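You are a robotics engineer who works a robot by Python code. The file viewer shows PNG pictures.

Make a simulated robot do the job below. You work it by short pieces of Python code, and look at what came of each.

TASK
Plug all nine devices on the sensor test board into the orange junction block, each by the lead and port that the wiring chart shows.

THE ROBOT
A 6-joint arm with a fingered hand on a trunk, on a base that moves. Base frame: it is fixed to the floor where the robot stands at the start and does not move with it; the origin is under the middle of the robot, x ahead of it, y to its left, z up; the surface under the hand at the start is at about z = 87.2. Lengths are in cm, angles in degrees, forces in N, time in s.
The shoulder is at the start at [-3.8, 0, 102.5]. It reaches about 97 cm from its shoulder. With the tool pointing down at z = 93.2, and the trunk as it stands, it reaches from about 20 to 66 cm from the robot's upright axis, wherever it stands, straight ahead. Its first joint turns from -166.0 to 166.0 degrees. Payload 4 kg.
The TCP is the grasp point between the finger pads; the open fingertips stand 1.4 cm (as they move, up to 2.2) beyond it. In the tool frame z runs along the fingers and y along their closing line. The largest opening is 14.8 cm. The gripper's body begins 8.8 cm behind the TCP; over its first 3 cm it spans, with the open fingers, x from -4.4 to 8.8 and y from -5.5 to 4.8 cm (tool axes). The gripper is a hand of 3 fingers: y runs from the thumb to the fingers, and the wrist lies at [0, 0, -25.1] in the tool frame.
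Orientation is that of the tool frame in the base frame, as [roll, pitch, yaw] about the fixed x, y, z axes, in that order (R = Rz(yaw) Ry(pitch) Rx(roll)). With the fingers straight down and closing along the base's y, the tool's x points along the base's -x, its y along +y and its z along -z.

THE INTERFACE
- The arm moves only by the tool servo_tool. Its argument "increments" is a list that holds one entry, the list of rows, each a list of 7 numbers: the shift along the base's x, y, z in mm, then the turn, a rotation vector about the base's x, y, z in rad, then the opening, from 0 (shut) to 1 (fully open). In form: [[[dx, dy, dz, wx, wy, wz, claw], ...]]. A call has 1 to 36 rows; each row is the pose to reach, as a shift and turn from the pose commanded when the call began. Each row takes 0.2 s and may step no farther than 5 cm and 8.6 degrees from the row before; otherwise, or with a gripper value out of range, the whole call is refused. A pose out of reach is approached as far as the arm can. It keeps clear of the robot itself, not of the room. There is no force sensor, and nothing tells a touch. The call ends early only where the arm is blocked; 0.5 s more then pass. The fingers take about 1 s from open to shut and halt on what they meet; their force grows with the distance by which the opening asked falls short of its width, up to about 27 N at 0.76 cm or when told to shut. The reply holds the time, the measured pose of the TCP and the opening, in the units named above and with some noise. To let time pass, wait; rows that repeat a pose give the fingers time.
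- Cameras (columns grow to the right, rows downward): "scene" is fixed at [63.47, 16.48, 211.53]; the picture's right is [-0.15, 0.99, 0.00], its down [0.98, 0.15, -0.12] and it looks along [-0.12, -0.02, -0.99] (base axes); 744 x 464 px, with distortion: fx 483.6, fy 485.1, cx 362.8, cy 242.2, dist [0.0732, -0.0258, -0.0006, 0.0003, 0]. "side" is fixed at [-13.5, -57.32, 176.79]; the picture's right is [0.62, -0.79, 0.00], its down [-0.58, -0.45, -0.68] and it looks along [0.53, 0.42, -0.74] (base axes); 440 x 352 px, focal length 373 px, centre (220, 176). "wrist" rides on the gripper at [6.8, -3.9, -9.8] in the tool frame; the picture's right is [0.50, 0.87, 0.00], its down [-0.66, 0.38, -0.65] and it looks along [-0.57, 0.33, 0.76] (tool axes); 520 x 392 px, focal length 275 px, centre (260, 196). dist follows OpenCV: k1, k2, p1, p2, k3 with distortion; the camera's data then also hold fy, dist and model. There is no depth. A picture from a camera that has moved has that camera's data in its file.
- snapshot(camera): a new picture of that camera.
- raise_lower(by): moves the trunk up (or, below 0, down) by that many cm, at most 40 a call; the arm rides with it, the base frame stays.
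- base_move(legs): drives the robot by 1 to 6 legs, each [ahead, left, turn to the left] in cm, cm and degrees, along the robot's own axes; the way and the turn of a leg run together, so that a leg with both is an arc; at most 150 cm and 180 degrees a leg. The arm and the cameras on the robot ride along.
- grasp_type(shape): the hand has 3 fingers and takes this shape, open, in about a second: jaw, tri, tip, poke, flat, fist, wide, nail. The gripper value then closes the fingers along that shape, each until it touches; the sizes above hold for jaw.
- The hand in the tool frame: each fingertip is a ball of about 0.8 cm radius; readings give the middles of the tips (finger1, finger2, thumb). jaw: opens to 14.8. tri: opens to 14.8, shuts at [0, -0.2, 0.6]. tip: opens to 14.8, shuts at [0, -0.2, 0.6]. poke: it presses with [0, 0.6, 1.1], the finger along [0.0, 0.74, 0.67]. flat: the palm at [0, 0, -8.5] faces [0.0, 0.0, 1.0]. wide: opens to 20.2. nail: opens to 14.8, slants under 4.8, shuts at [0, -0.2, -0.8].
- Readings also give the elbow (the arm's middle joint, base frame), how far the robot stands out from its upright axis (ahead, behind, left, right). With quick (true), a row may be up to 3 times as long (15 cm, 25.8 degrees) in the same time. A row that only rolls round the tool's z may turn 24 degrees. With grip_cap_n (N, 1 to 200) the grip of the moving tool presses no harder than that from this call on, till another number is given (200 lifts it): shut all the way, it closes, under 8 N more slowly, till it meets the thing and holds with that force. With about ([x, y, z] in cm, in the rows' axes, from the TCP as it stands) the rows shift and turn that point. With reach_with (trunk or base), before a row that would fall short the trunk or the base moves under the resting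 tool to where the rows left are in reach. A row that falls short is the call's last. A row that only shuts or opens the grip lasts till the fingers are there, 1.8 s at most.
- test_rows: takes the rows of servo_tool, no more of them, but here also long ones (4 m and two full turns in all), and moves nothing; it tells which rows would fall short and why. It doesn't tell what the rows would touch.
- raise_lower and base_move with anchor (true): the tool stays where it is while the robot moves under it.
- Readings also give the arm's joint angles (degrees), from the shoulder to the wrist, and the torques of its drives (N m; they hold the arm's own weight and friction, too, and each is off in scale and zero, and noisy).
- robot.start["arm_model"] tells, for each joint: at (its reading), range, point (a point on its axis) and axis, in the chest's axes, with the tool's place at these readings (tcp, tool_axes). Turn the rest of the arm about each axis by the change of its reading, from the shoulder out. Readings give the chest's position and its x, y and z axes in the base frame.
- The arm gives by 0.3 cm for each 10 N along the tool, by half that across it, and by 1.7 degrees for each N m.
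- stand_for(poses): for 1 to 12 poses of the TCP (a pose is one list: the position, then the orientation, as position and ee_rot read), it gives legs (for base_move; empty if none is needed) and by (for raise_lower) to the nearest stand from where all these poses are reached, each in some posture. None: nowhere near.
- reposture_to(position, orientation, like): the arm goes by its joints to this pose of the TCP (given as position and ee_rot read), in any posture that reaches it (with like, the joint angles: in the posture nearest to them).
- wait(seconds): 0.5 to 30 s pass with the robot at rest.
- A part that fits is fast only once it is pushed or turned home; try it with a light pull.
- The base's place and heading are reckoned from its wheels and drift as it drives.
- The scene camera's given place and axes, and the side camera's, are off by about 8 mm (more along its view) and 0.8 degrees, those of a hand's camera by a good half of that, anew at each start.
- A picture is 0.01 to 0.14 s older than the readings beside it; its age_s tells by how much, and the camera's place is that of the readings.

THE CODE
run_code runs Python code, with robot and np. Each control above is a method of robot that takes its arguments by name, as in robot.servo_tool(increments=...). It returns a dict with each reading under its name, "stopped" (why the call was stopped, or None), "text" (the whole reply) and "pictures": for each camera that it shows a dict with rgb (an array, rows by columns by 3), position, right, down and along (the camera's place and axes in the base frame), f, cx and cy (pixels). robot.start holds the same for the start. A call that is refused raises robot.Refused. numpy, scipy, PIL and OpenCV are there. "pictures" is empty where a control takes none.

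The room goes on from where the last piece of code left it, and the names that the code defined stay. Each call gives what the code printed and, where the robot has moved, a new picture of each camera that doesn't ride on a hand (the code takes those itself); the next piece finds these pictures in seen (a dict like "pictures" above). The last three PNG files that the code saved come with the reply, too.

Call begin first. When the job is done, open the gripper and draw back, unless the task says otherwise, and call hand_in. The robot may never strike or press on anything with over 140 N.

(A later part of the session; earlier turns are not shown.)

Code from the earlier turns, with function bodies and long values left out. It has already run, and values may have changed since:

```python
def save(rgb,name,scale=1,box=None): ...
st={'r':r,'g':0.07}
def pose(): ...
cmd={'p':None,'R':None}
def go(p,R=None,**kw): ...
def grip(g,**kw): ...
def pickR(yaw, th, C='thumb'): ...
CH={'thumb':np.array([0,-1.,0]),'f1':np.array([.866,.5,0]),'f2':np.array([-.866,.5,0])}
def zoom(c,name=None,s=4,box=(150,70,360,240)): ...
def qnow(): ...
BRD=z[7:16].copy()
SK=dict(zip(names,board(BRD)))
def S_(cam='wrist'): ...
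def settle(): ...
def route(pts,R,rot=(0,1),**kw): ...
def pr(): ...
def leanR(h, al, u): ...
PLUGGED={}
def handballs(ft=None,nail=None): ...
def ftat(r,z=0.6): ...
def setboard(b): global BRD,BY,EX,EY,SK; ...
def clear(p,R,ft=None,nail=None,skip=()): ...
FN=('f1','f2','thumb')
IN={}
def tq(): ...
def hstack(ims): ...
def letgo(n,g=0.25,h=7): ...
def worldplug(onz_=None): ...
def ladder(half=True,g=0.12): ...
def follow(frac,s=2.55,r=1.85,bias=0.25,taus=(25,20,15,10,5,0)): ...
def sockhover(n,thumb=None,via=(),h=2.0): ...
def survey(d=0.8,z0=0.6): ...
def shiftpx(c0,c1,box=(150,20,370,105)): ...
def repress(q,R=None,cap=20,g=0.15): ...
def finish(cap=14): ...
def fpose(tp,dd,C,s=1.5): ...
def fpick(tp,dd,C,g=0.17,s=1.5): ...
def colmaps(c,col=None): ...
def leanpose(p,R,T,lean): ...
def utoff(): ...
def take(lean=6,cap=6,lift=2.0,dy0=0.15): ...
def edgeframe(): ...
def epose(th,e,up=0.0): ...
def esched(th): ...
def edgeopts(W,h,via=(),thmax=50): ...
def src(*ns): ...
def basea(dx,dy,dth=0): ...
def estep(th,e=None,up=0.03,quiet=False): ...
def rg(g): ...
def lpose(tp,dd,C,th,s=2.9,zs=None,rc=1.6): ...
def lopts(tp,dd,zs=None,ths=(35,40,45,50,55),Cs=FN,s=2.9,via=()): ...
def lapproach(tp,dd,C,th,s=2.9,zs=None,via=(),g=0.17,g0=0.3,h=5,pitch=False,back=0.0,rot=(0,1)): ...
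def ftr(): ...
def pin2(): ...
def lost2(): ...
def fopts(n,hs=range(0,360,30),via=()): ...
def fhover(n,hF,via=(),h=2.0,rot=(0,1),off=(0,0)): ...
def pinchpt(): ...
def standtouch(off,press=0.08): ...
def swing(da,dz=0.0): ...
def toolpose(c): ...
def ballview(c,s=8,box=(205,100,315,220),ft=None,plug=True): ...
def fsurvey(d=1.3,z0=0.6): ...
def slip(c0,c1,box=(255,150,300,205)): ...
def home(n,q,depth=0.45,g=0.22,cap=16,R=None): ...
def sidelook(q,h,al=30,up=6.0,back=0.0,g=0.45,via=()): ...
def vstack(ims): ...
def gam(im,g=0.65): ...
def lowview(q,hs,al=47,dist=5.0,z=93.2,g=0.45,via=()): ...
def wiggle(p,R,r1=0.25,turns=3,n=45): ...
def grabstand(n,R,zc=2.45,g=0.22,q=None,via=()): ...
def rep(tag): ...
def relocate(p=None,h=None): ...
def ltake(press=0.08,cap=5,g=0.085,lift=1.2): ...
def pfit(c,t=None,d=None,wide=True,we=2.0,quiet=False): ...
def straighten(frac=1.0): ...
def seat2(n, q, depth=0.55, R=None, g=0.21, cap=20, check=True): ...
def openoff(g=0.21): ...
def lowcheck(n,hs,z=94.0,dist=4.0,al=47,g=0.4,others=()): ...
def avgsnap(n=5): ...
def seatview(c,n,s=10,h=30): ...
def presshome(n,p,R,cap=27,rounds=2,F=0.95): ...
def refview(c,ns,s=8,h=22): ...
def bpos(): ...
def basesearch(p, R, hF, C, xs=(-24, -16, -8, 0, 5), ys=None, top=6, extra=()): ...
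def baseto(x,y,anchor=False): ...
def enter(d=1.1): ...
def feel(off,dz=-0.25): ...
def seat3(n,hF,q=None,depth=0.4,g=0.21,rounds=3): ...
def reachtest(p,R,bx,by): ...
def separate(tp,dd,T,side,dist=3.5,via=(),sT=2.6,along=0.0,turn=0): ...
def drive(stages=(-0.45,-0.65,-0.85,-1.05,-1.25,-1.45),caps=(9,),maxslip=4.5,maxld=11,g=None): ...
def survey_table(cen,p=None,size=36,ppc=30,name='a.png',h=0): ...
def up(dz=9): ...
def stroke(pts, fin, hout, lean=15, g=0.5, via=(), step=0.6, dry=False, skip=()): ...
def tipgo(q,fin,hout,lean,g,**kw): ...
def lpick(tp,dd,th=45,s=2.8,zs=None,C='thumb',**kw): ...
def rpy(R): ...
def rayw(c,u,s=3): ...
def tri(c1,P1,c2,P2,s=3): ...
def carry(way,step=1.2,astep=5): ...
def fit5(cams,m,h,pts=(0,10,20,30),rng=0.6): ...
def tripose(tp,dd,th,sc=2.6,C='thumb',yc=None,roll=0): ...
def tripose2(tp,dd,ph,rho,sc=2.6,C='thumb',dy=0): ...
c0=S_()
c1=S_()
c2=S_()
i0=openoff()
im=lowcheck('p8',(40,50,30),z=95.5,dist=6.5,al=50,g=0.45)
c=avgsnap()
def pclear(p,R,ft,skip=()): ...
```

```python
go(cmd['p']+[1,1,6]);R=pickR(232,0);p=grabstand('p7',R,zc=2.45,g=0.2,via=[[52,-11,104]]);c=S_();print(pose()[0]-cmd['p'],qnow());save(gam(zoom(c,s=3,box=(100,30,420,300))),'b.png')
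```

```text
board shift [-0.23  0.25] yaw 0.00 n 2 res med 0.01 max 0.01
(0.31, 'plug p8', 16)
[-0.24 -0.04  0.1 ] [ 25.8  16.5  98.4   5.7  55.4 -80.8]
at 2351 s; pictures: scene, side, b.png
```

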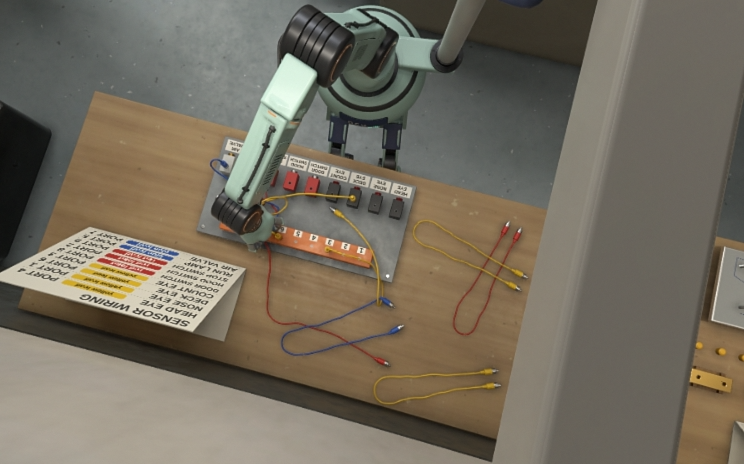

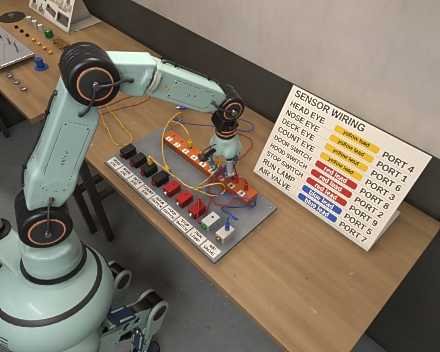

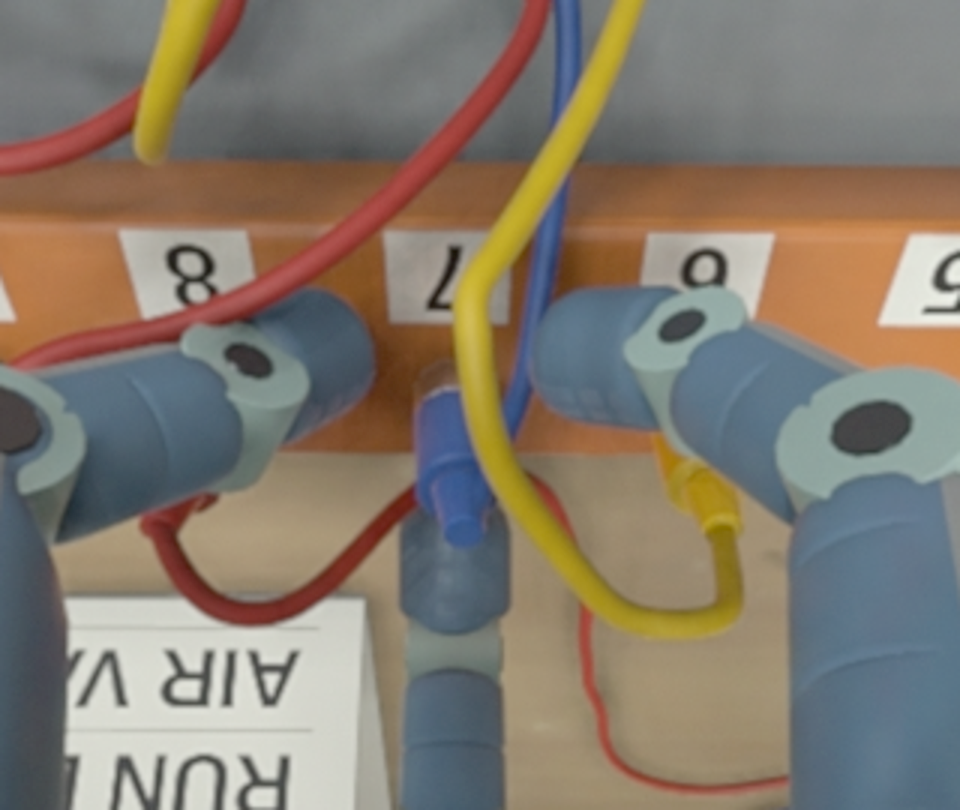

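```python
p=p+[0.1,0,0];go(p,R,hold=1);cs=presshome('p7',p,R,cap=24,rounds=2,F=0.85);c=S_();save(hstack([gam(zoom(k,s=4,box=(190,80,310,215))) for k in cs]+[c['rgb']]),'b.png')
```

```text
radii [1.39 1.69 1.19] [0.82 1.64 0.8 ]
press dz -0.09 load 16 | wig dz -0.18 load 14 | press dz -0.18 load 14 | wig dz -0.23 load 14 | last dz -0.23 load 14 | free dz -0.14 load -1 | pull dz -0.06 load -8 | again dz -0.21 load 11 |
at 2377 s; pictures: scene, side, b.png
```

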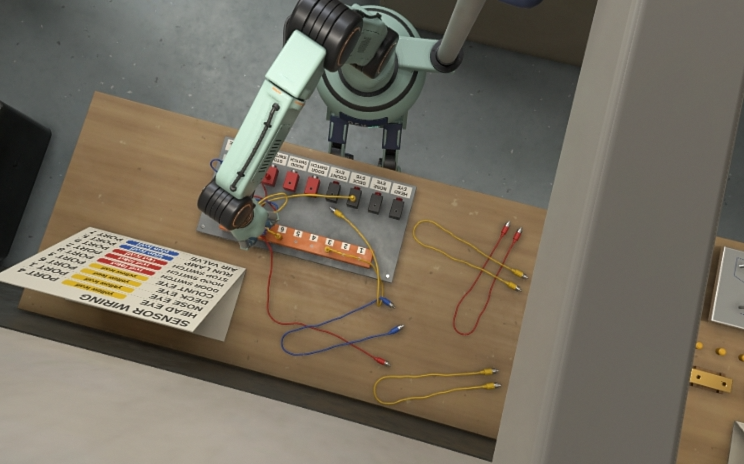

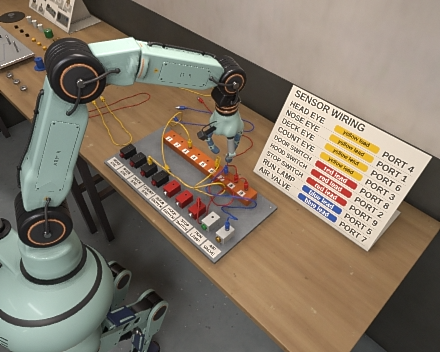

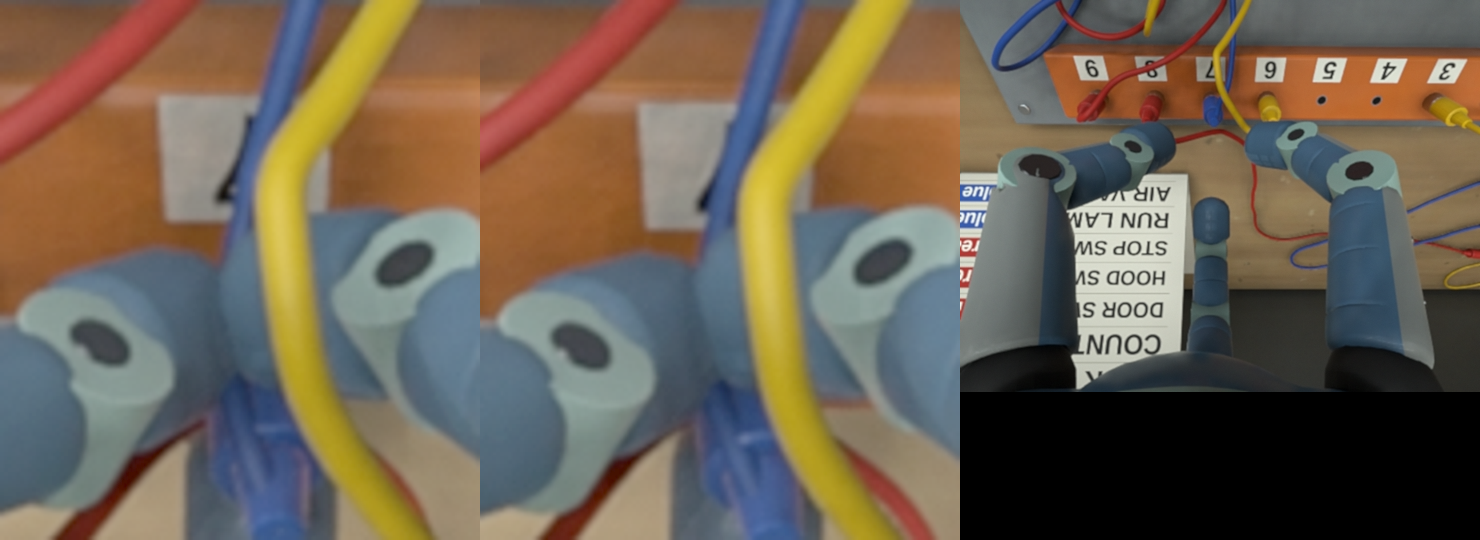

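```python
def centre(p,R,n=3,g=0.15):
    for k in range(n):
        grip(0,grip_cap_n=3);ft=np.array(st['r']['fingertips']);r=np.linalg.norm(ft[:,:2],axis=1);U=np.array([CH[f][:2] for f in FN])
        v=(2/3)*((r-r.mean())[:,None]*U).sum(0);w=R@np.r_[v,0];w[2]=0;print('radii',r.round(2),'off',w[:2])
        if r.max()<1.05: raise RuntimeError('nothing gripped')
        if np.linalg.norm(w)<0.1: break
        grip(g);p=p+w*0.9;go(p,R,hold=1,step=0.2)
    return p
R=pickR(160,0);p=grabstand('p9',R,zc=2.45,g=0.2,via=[[48,-18,102]]);c=S_();print(pose()[0]-cmd['p'],qnow());save(gam(zoom(c,s=3,box=(100,30,420,300))),'b.png')
```

```text
too few 0
(1.05, 'block', 7)
[-0.21 -0.02  0.02] [ 34.8  21.6  91.1   7.1  58.8 -18.5]
at 2383 s; pictures: scene, side, b.png
```

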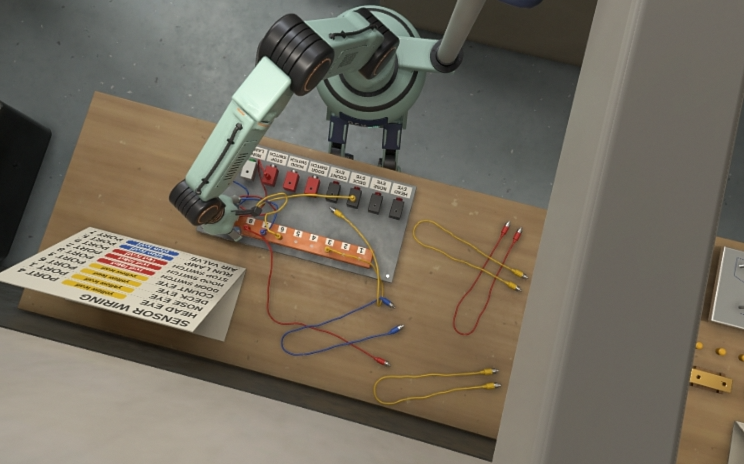

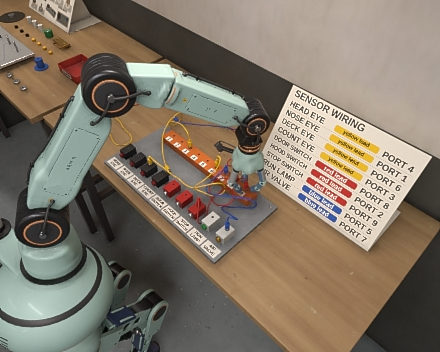

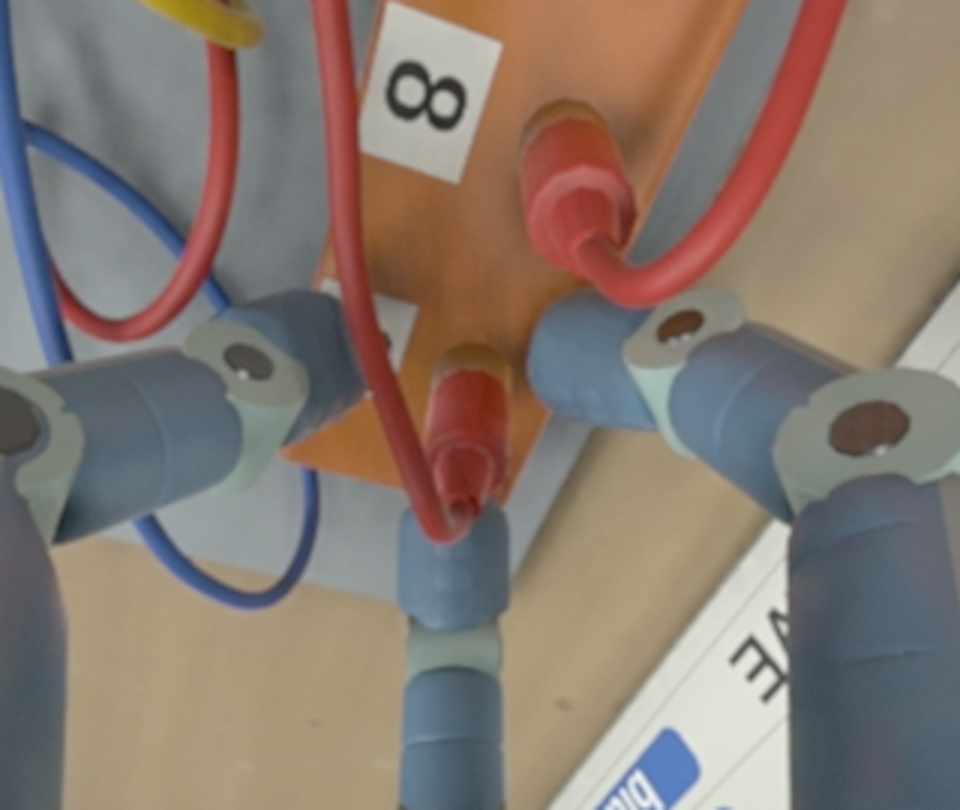

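```python
p=centre(p+[0.25,0,0],R);cs=presshome('p9',p,R,cap=24,rounds=2,F=0.85)
go(cmd['p']+[0,0,4]);im=lowcheck('p8',(40,50,30),z=95.5,dist=6.8,al=50,g=0.45);c=avgsnap()
save(vstack([hstack([seatview(c,n,s=8,h=28) for n in ('p8','p9')]),hstack([seatview(c,n,s=8,h=28) for n in ('p7','p6')])]),'b.png');save(gam(zoom(c,s=4,box=(90,40,340,220))),'a.png')
```

```text
radii [1.44 1.37 1.07] off [ 0.22 -0.04]
radii [1.2  1.33 1.42] off [-0.12 -0.03]
radii [1.2  1.34 1.42] off [-0.12 -0.04]
radii [1.46 1.3  1.18] [1.27 1.17 1.1 ]
press dz -0.20 load 22 | wig dz -0.23 load 21 | press dz -0.25 load 24 | wig dz -0.20 load 23 | last dz -0.20 load 23 | free dz -0.11 load -4 | pull dz 0.08 load -4 | again dz 0.01 load 20 | 
40 (1.03, 'plug p6', 14) True
at 2429 s; pictures: scene, side, b.png, a.png
```

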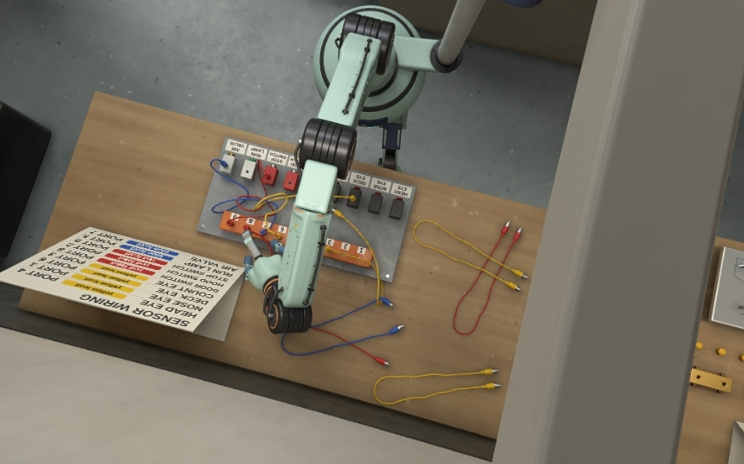

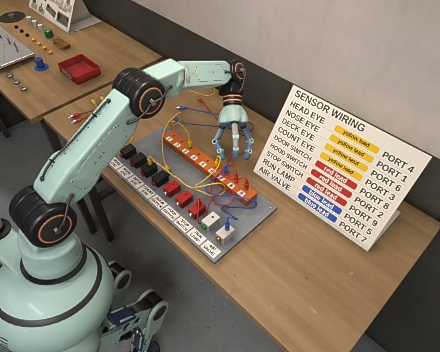

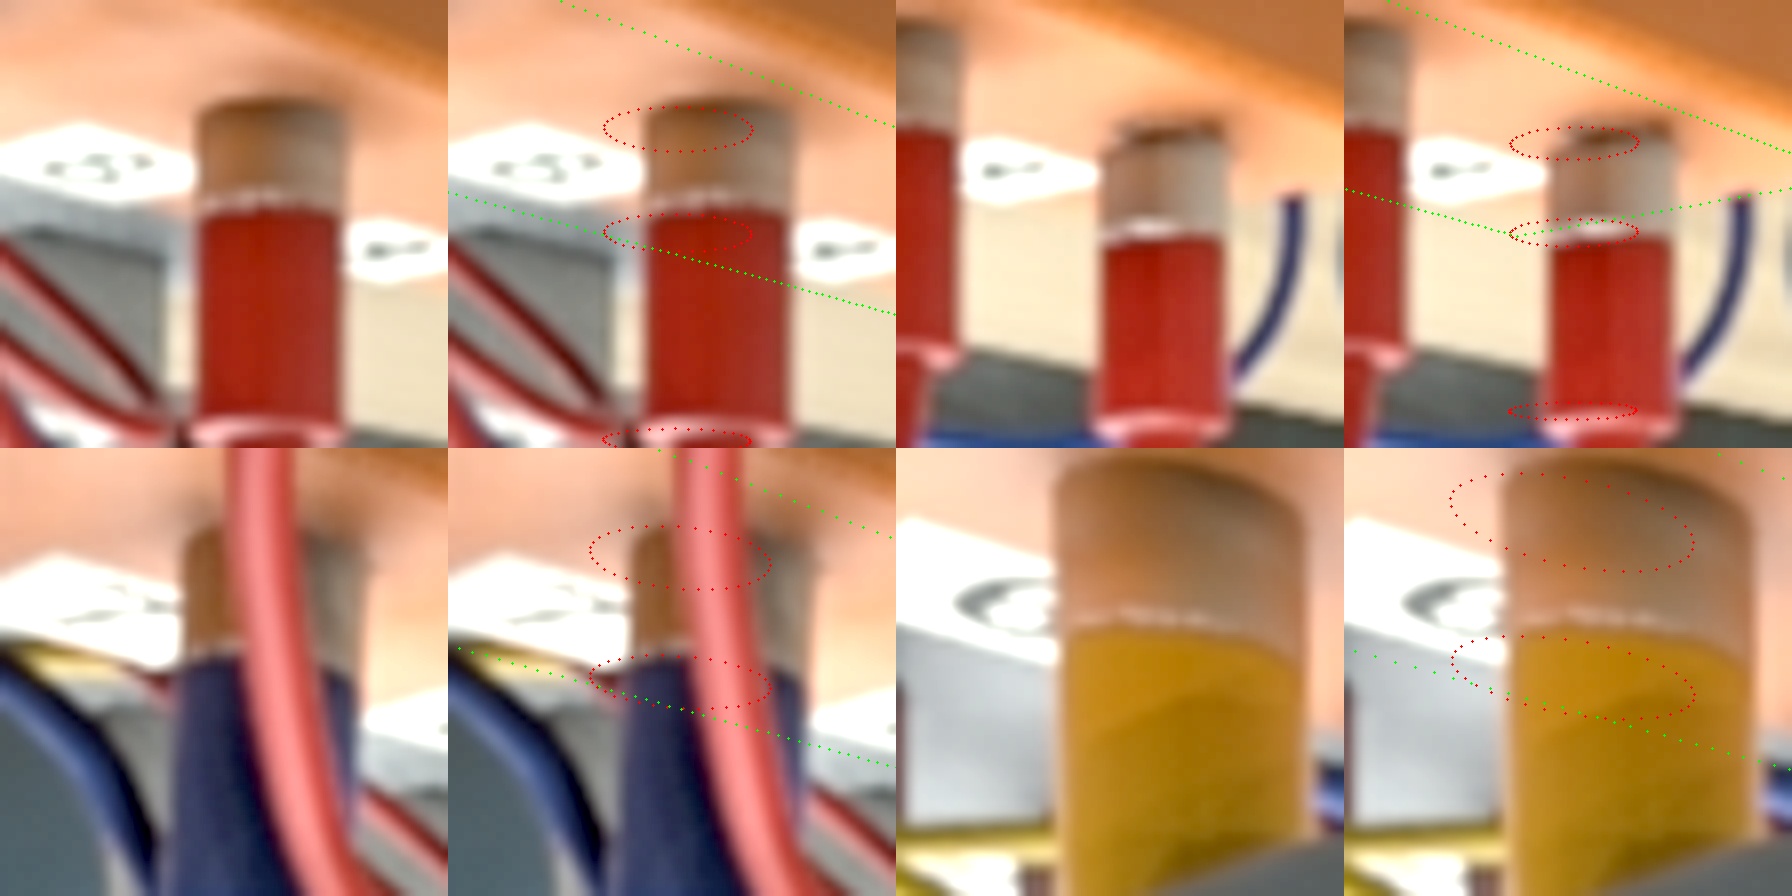

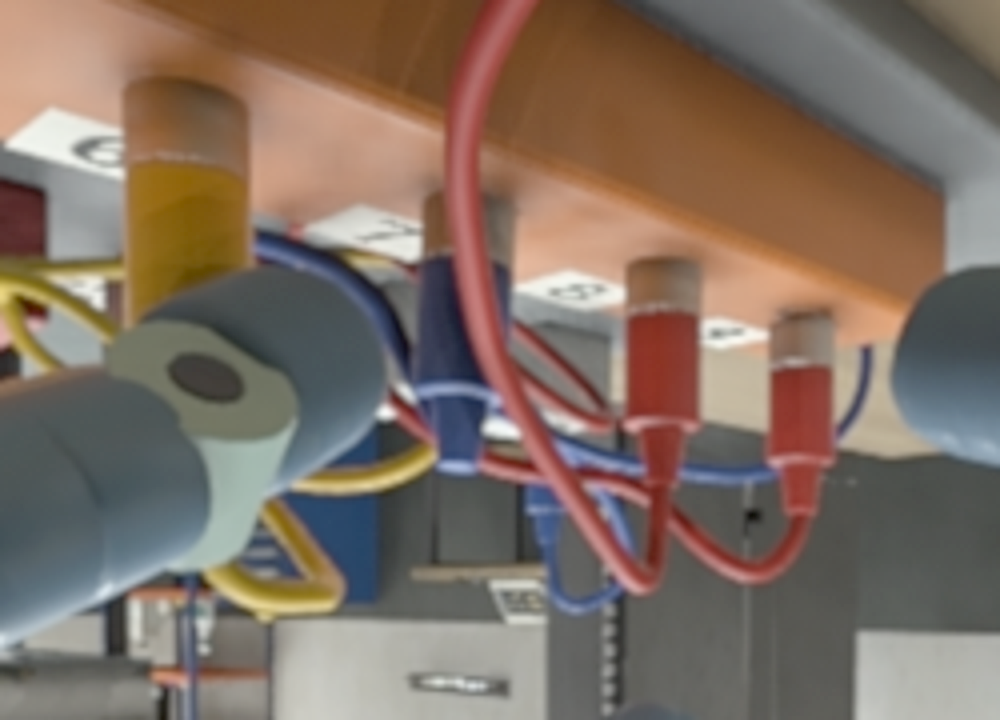

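```python
def meas(n=3):
    Z=[];T=[]
    for i in range(n): c=S_();Z.append(pose()[0]);T.append(np.array(tq()))
    return np.mean(Z,0),np.mean(T,0),c
def hold2(p,R,cap=27):
    grip(0,grip_cap_n=4);r0=ftr()
    if r0.max()<1.05: raise RuntimeError('nothing gripped')
    grip(0,grip_cap_n=cap);settle();P0,t0,c=meas();IN.update(hp=p,hR=R,P0=P0,ht0=t0,b=0.0);print('radii',r0,ftr(),'err',P0-p);return c
def rep(tag):
    P,t,c=meas();t=t-IN['ht0'];z=P[2]-IN['P0'][2];ld=t[0]+2*t[1];print('%s %.2f (%.0f)'%(tag,z,ld),end=' | ');return z,ld
def press2(rounds=2,F=0.9,r1=0.25):
    p,R=IN['hp'],IN['hR']
    for k in range(rounds):
        q=p+[0,0,IN['b']-F];go(q,R,step=0.25,hold=2);rep('press');wiggle(q,R,r1=r1 if k<rounds-1 else r1*0.7,turns=2.5,n=28);IN['b'],ld=rep('wig')
    go(p+[0,0,IN['b']+0.05],R,step=0.25,hold=2);z,ld=rep('free');print(ftr());return z
def pull2(d=0.3):
    p,R=IN['hp'],IN['hR'];z0,l0=rep('free');go(p+[0,0,IN['b']+0.05+d],R,step=0.2,hold=2);z1,l1=rep('pull');go(p+[0,0,IN['b']+0.05],R,step=0.2,hold=2);z2,l2=rep('back');print('slid %.2f'%(z2-z0));return z2-z0
go(cmd['p']+[1,1,6]);R=pickR(160,0);p=grabstand('p9',R,zc=2.55,g=0.2,via=[[48,-18,103]]);p=centre(p+[0.35,0,0],R,n=2);go(p,R,hold=1);c0=hold2(p,R);press2(3,F=1.0);c1=S_();pull2();c2=S_()
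save(hstack([gam(zoom(k,s=4,box=(190,80,310,215))) for k in (c0,c1,c2)]),'b.png')
```

```text
too few 0
(1.11, 'plug p8', 1)
radii [1.59 1.23 0.94] off [0.36 0.09]
radii [1.04 1.23 1.72] off [-0.41  0.03]
radii [1.28 1.35 1.27] [1.17 1.23 1.05] err [-0.01 -0.1   0.  ]
press -0.40 (19) | wig -0.45 (16) | OFF 1.1572403850416026 0.4120562305121188 clock: 2455.0
position: [48.47, -20.22, 92.32]
ee_rot: [179.7, 0.2, 69.8]
grip_width: 1.05
shape: tip
fingertips: [[0.92, 0.58, 0.52], [-1.11, 0.66, 0.56], [0.03, -1.13, 0.38]]
joint angles: [34.5, 22.0, 0.0, 91.1, 7.1, 57.8, -17.9]
joint torques: [-1.69, -12.42, 0.91, 1.45, 0.35, 0.05, 0.0]
elbow: [23.44, -1.13, 132.19]
joints allow a turn about the tool's z of: [190.0, -150.0]
trunk travel left (down, up): [-17.4, 14.3]
robot x, y, heading: [7.12, 8.75, -0.2]
stands out: [47.4, 31.4, 35.4, 34.5]
chest position: [0.2, 8.99, 102.89]
chest axes: [[0.9823, -0.0047, -0.187], [0.0047, 1.0, -0.0004], [0.187, -0.0005, 0.9824]]
Traceback (most recent call last):
  File "code350", line 18, in <module>
    go(cmd['p']+[1,1,6]);R=pickR(160,0);p=grabstand('p9',R,zc=2.55,g=0.2,via=[[48,-18,103]]);p=centre(p+[0.35,0,0],R,n=2);go(p,R,hold=1);c0=hold2(p,R);press2(3,F=1.0);c1=S_();pull2();c2=S_()
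                                                                                                                                                       ~~~~~~^^^^^^^^^
  File "code350", line 14, in press2
    q=p+[0,0,IN['b']-F];go(q,R,step=0.25,hold=2);rep('press');wiggle(q,R,r1=r1 if k<rounds-1 else r1*0.7,turns=2.5,n=28);IN['b'],ld=rep('wig')
                        ~~^^^^^^^^^^^^^^^^^^^^^^
  File "code5", line 45, in go
    def go(p,R=None,**kw): return path([(p,R)],**kw)
                                  ~~~~^^^^^^^^^^^^^^
  File "code5", line 43, in path
    print('OFF',e,ea,r['text']); sync(); raise RuntimeError('move fell short')
                                         ^^^^^^^^^^^^^^^^^^^^^^^^^^^^^^^^^^^^^
RuntimeError: move fell short
at 2455 s; pictures: scene, side
```

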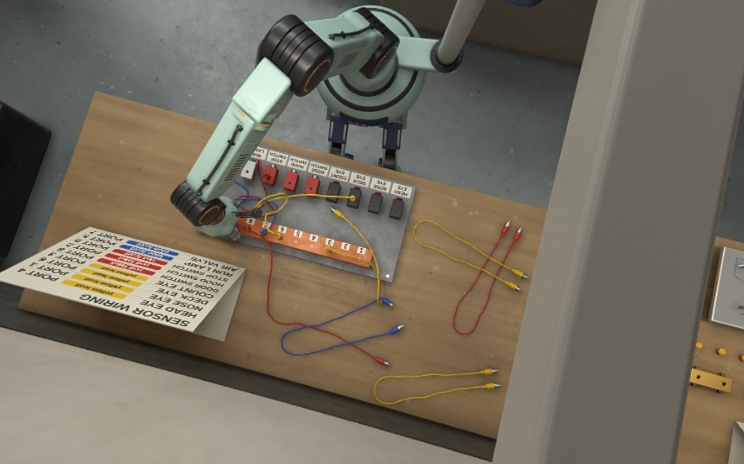

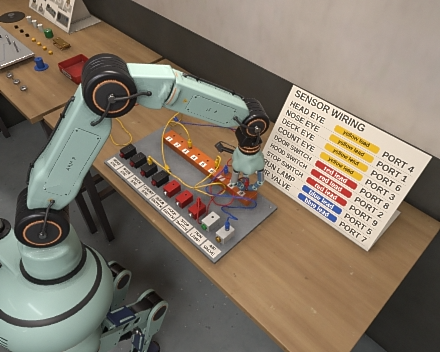

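```python
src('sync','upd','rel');print(cmd['p'],IN['hp'],IN['b']);rep('now')
```

```text
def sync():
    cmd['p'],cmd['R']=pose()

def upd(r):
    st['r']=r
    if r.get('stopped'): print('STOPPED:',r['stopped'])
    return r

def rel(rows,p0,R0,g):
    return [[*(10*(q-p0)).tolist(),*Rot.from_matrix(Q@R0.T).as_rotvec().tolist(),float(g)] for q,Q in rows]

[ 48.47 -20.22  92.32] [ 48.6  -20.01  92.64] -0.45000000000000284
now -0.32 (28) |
at 2455 s; pictures: none, as the robot has not moved
```

```python
p,R=IN['hp'],IN['hR'];cmd['p']=p+[0,0,-1.45];cmd['R']=R
for dz in (-1.2,-0.9,-0.6,-0.4): go(p+[0,0,dz],R,step=0.25,hold=2);rep('%.1f'%dz);print(pose()[0]-cmd['p'],ftr(),st['r']['chest_position'] if 'chest_position' in st['r'] else '')
c=S_();save(hstack([gam(zoom(k,s=6,box=(200,90,300,200))) for k in (c0,c)]),'b.png')
```

```text
-1.2 -0.30 (23) | [-0.13 -0.22  0.9 ] [1.09 1.29 1.11] 
-0.9 -0.29 (14) | [-0.08 -0.11  0.61] [1.09 1.29 1.11] 
-0.6 -0.27 (11) | [-0.1  -0.11  0.33] [1.09 1.26 1.11] 
-0.4 -0.24 (6) | [-0.1  -0.1   0.16] [1.09 1.22 1.11]
at 2460 s; pictures: scene, side, b.png
```

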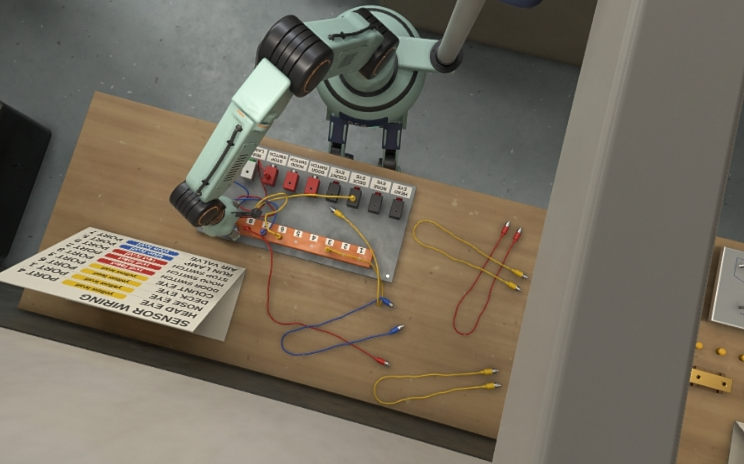

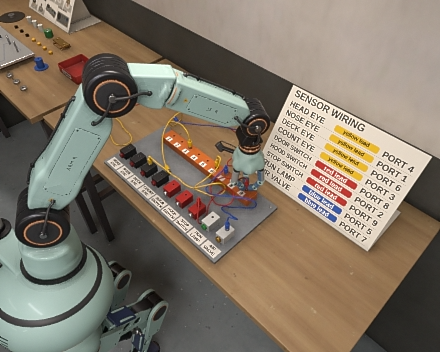

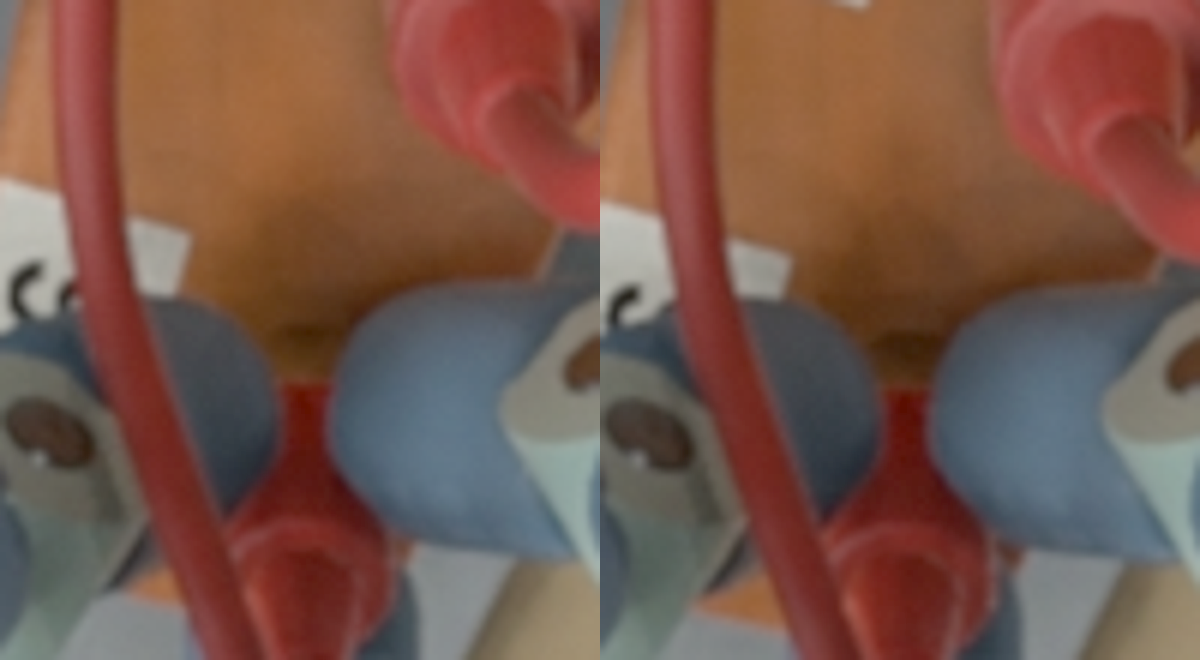

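```python
IN['b']=-0.25;go(p+[0,0,-0.2],R,hold=2);cA=avgsnap(3);s=pull2(0.3);cB=avgsnap(3)
save(hstack([gam(zoom(k,s=6,box=(200,90,300,200))) for k in (cA,cB)]),'b.png')
```

```text
free -0.24 (0) | pull -0.08 (-4) | back 0.01 (9) | slid 0.25
at 2463 s; pictures: scene, side, b.png
```

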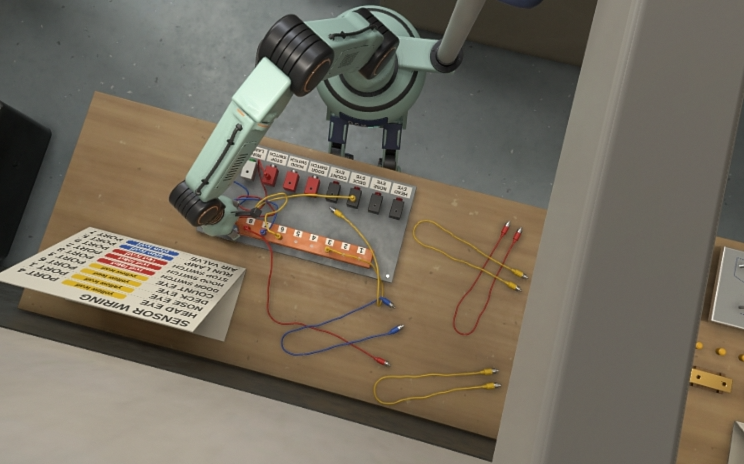

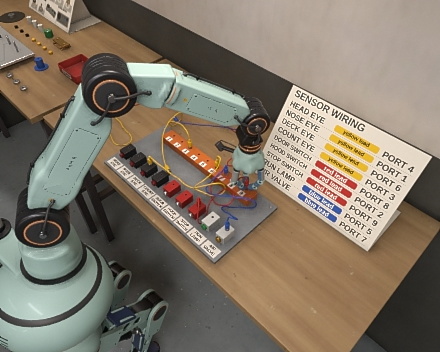

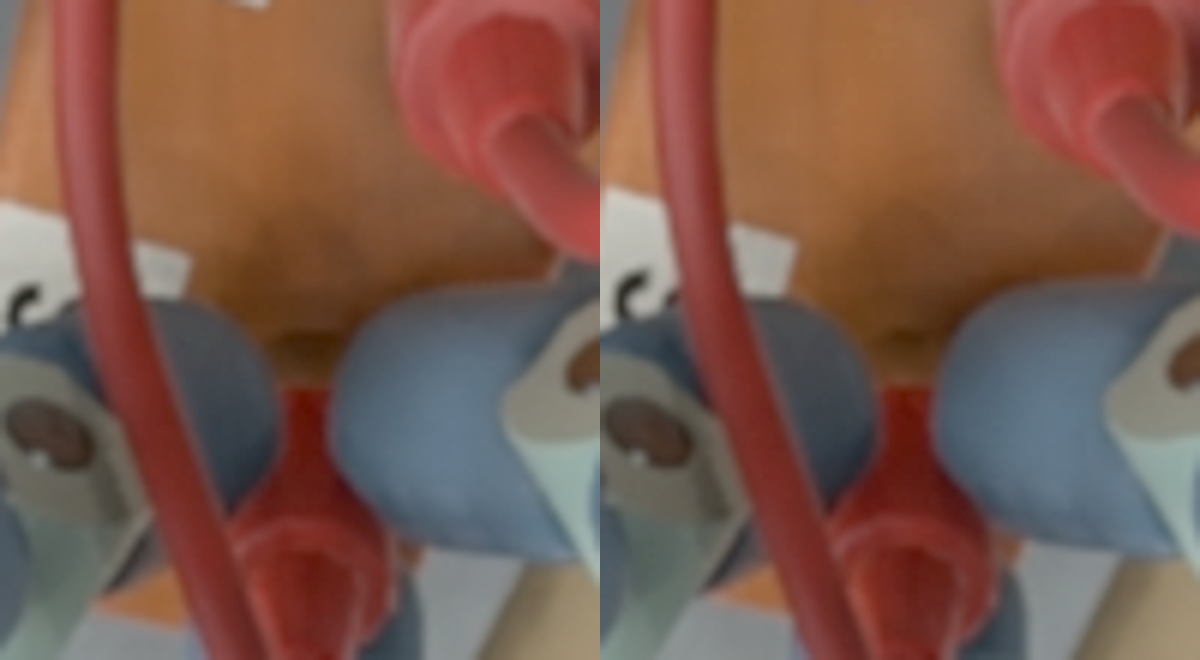

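```python
for dz in (-0.3,-0.4,-0.5,-0.6,-0.7,-0.8,-0.9,-1.0,-1.0,-1.0,-0.7,-0.4,-0.25):
    go(p+[0,0,dz],R,step=0.25,hold=2);rep('cmd %.2f:'%dz);print(round(st['r']['clock'],1) if 'clock' in st['r'] else '')
cB=avgsnap(3);save(hstack([gam(zoom(k,s=6,box=(200,90,300,200))) for k in (cA,cB)]),'b.png')
```

```text
cmd -0.30: -0.01 (9) | 2464.6
cmd -0.40: -0.02 (12) | 2465.7
cmd -0.50: -0.04 (15) | 2466.8
cmd -0.60: -0.12 (17) | 2467.9
cmd -0.70: -0.16 (18) | 2469.0
cmd -0.80: -0.18 (20) | 2470.1
cmd -0.90: -0.29 (19) | 2471.2
cmd -1.00: -0.36 (22) | 2472.3
cmd -1.00: -0.36 (22) | 2473.4
cmd -1.00: -0.37 (22) | 2474.5
cmd -0.70: -0.34 (15) | 2475.8
cmd -0.40: -0.24 (8) | 2477.1
cmd -0.25: -0.21 (3) | 2478.2
at 2478 s; pictures: scene, side, b.png
```

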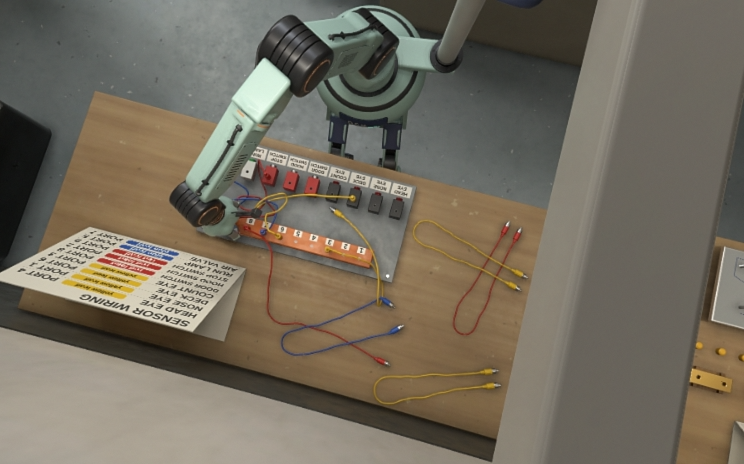

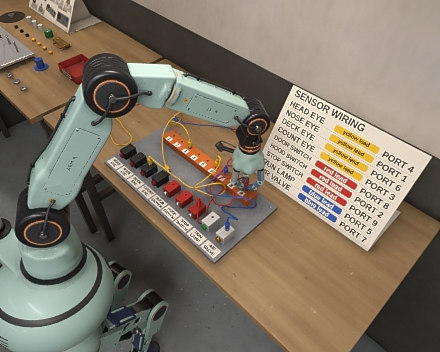

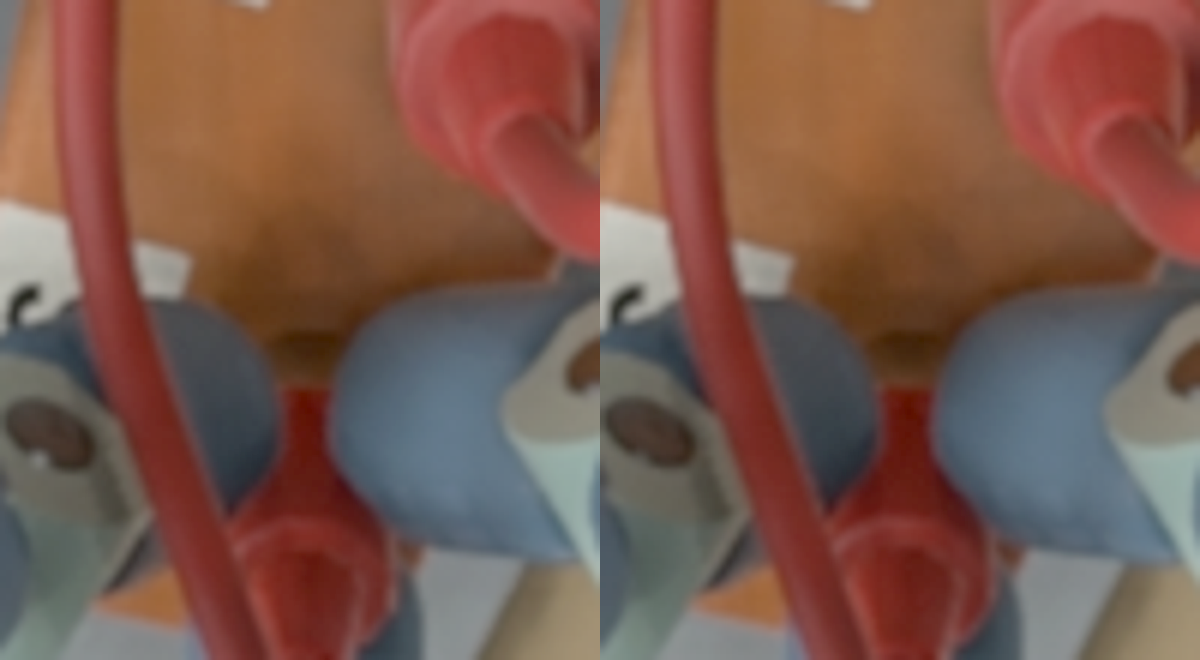

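```python
IN['b']=-0.25;press2(1,F=0.8);letgo('p9',h=5)
go(cmd['p']+[0,0,4]);im=lowcheck('p8',(33,40,50),z=95.5,dist=6.8,al=50,g=0.45);c=avgsnap()
save(vstack([hstack([seatview(c,n,s=8,h=28) for n in ('p8','p9')]),hstack([seatview(c,n,s=8,h=28) for n in ('p7','p6')])]),'b.png')
```

```text
press -0.29 (19) | wig -0.30 (20) | free -0.31 (-0) | [1.2  1.25 1.11]
33 (1.83, 'chart', 5) True
at 2498 s; pictures: scene, side, b.png
```

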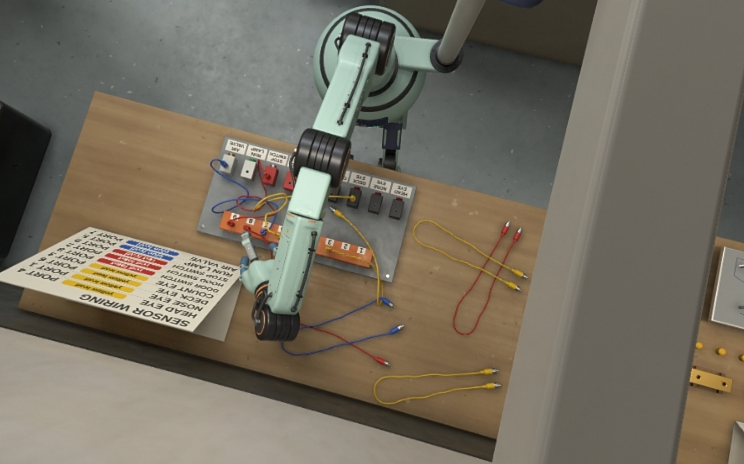

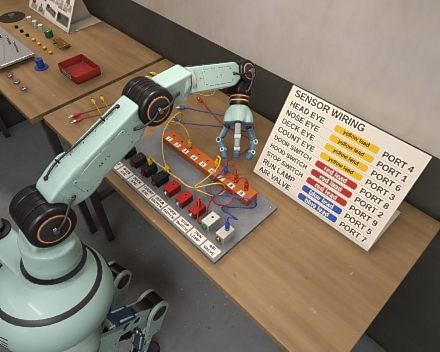

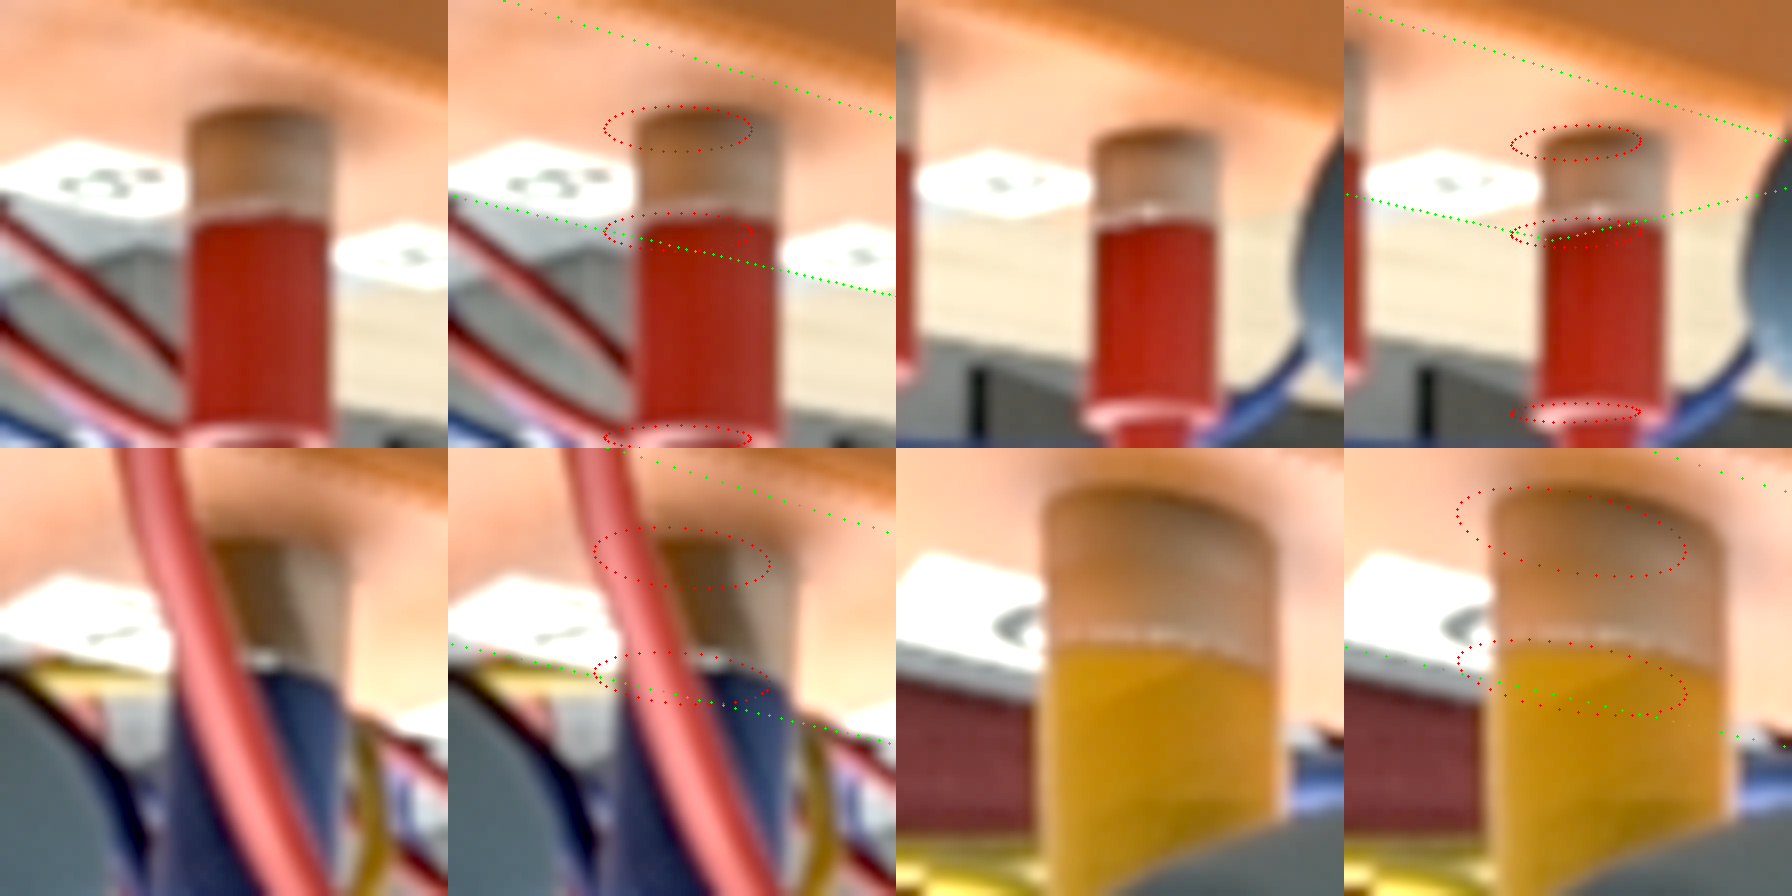

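```python
b=BRD.copy();b[:2]+=[0.23,-0.2];setboard(b)
def grab2(n,R,zc=2.45,g=0.2,via=(),off=(0,0)):
    p=SK[n]+[off[0],off[1],zc];cl=pclear(p,R,ftat(rg(g)),skip=(n,));print(cl,clear(p,R,ftat(rg(g)),skip=tuple('plug '+k for k in PLUGGED)))
    if cl[0]<0.15: raise RuntimeError('neighbour in the way')
    route(list(via)+[p+[0,0,7]],R,g=0.28);go(p+[0,0,2.5],R,g=g,step=1.5);go(p,R,step=0.8,hold=2);return p
go(cmd['p']+[1,1,6]);R=pickR(232,0);p=grab2('p7',R,via=[[52,-11,104]],off=(0.12,0));c=S_();i0=gam(zoom(c,s=4,box=(170,60,330,240)))
p=centre(p,R,n=2);go(p,R,hold=1);grip(0,grip_cap_n=3);print(ftr());c=S_();save(hstack([i0,gam(zoom(c,s=4,box=(170,60,330,240)))]),'b.png')
```

```text
OFF 2.117779960525821 0.5096215328439995 clock: 2499.0
position: [54.93, -11.56, 99.5]
ee_rot: [149.3, 41.3, -8.4]
grip_width: 6.68
shape: tip
fingertips: [[3.58, 1.99, 0.61], [-3.5, 2.05, 0.6], [-0.04, -4.1, 0.51]]
joint angles: [8.6, 47.7, 0.0, 42.9, -33.1, 115.3, 73.1]
joint torques: [-1.05, -30.33, 1.3, -3.32, -0.79, 0.41, -0.03]
elbow: [36.65, 4.07, 118.86]
out of reach, approached as far as the arm can: row 3 (row 3: joint 5 at its end (1 is at the shoulder); short by 2.1 cm and 0.0 degrees)
joints allow a turn about the tool's z of: [90.0, -240.0]
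trunk travel left (down, up): [-17.4, 14.3]
robot x, y, heading: [7.12, 8.75, -0.2]
stands out: [69.5, 31.3, 35.3, 26.0]
chest position: [0.11, 8.87, 102.93]
chest axes: [[0.9822, -0.0046, -0.1878], [0.0047, 1.0, 0.0], [0.1878, -0.0009, 0.9822]]
Traceback (most recent call last):
  File "code356", line 6, in <module>
    go(cmd['p']+[1,1,6]);R=pickR(232,0);p=grab2('p7',R,via=[[52,-11,104]],off=(0.12,0));c=S_();i0=gam(zoom(c,s=4,box=(170,60,330,240)))
    ~~^^^^^^^^^^^^^^^^^^
  File "code5", line 45, in go
    def go(p,R=None,**kw): return path([(p,R)],**kw)
                                  ~~~~^^^^^^^^^^^^^^
  File "code5", line 43, in path
    print('OFF',e,ea,r['text']); sync(); raise RuntimeError('move fell short')
                                         ^^^^^^^^^^^^^^^^^^^^^^^^^^^^^^^^^^^^^
RuntimeError: move fell short
at 2499 s; pictures: scene, side
```

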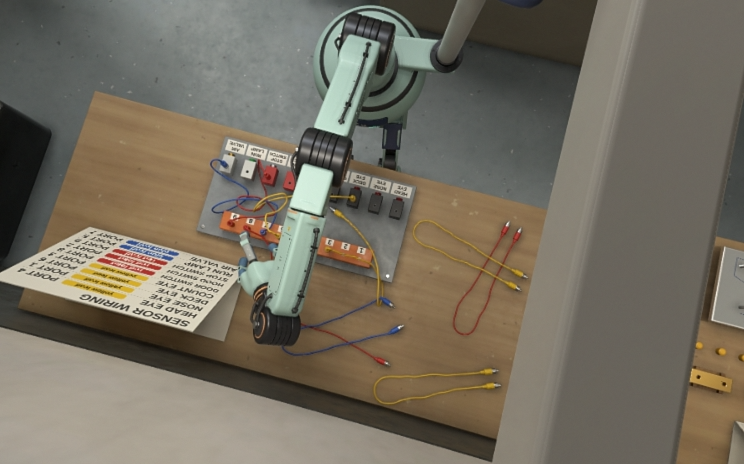

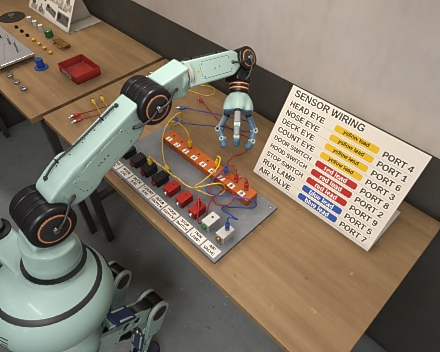

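```python
go(cmd['p']+[0,0,1.5],leanR(33,35,[0.87,-0.5]),hold=2);print(pose()[0]-cmd['p'])
R=pickR(232,0);p=grab2('p7',R,via=[[53,-11,104]],off=(0.12,0));c=S_();i0=gam(zoom(c,s=4,box=(170,60,330,240)));print(pose()[0]-cmd['p'])
p=centre(p,R,n=2);go(p,R,hold=1);grip(0,grip_cap_n=3);print(ftr());c=S_();save(hstack([i0,gam(zoom(c,s=4,box=(170,60,330,240)))]),'b.png')
```

```text
[ 0.05 -0.15  0.12]
(0.53, 'p8', 16) (1.05, 'block', 0)
[ 0.06 -0.2   0.14]
radii [1.36 1.43 1.15] off [0.13 0.1 ]
radii [1.42 1.21 1.4 ] off [-0.13  0.03]
[1.36 1.23 1.34]
at 2516 s; pictures: scene, side, b.png
```

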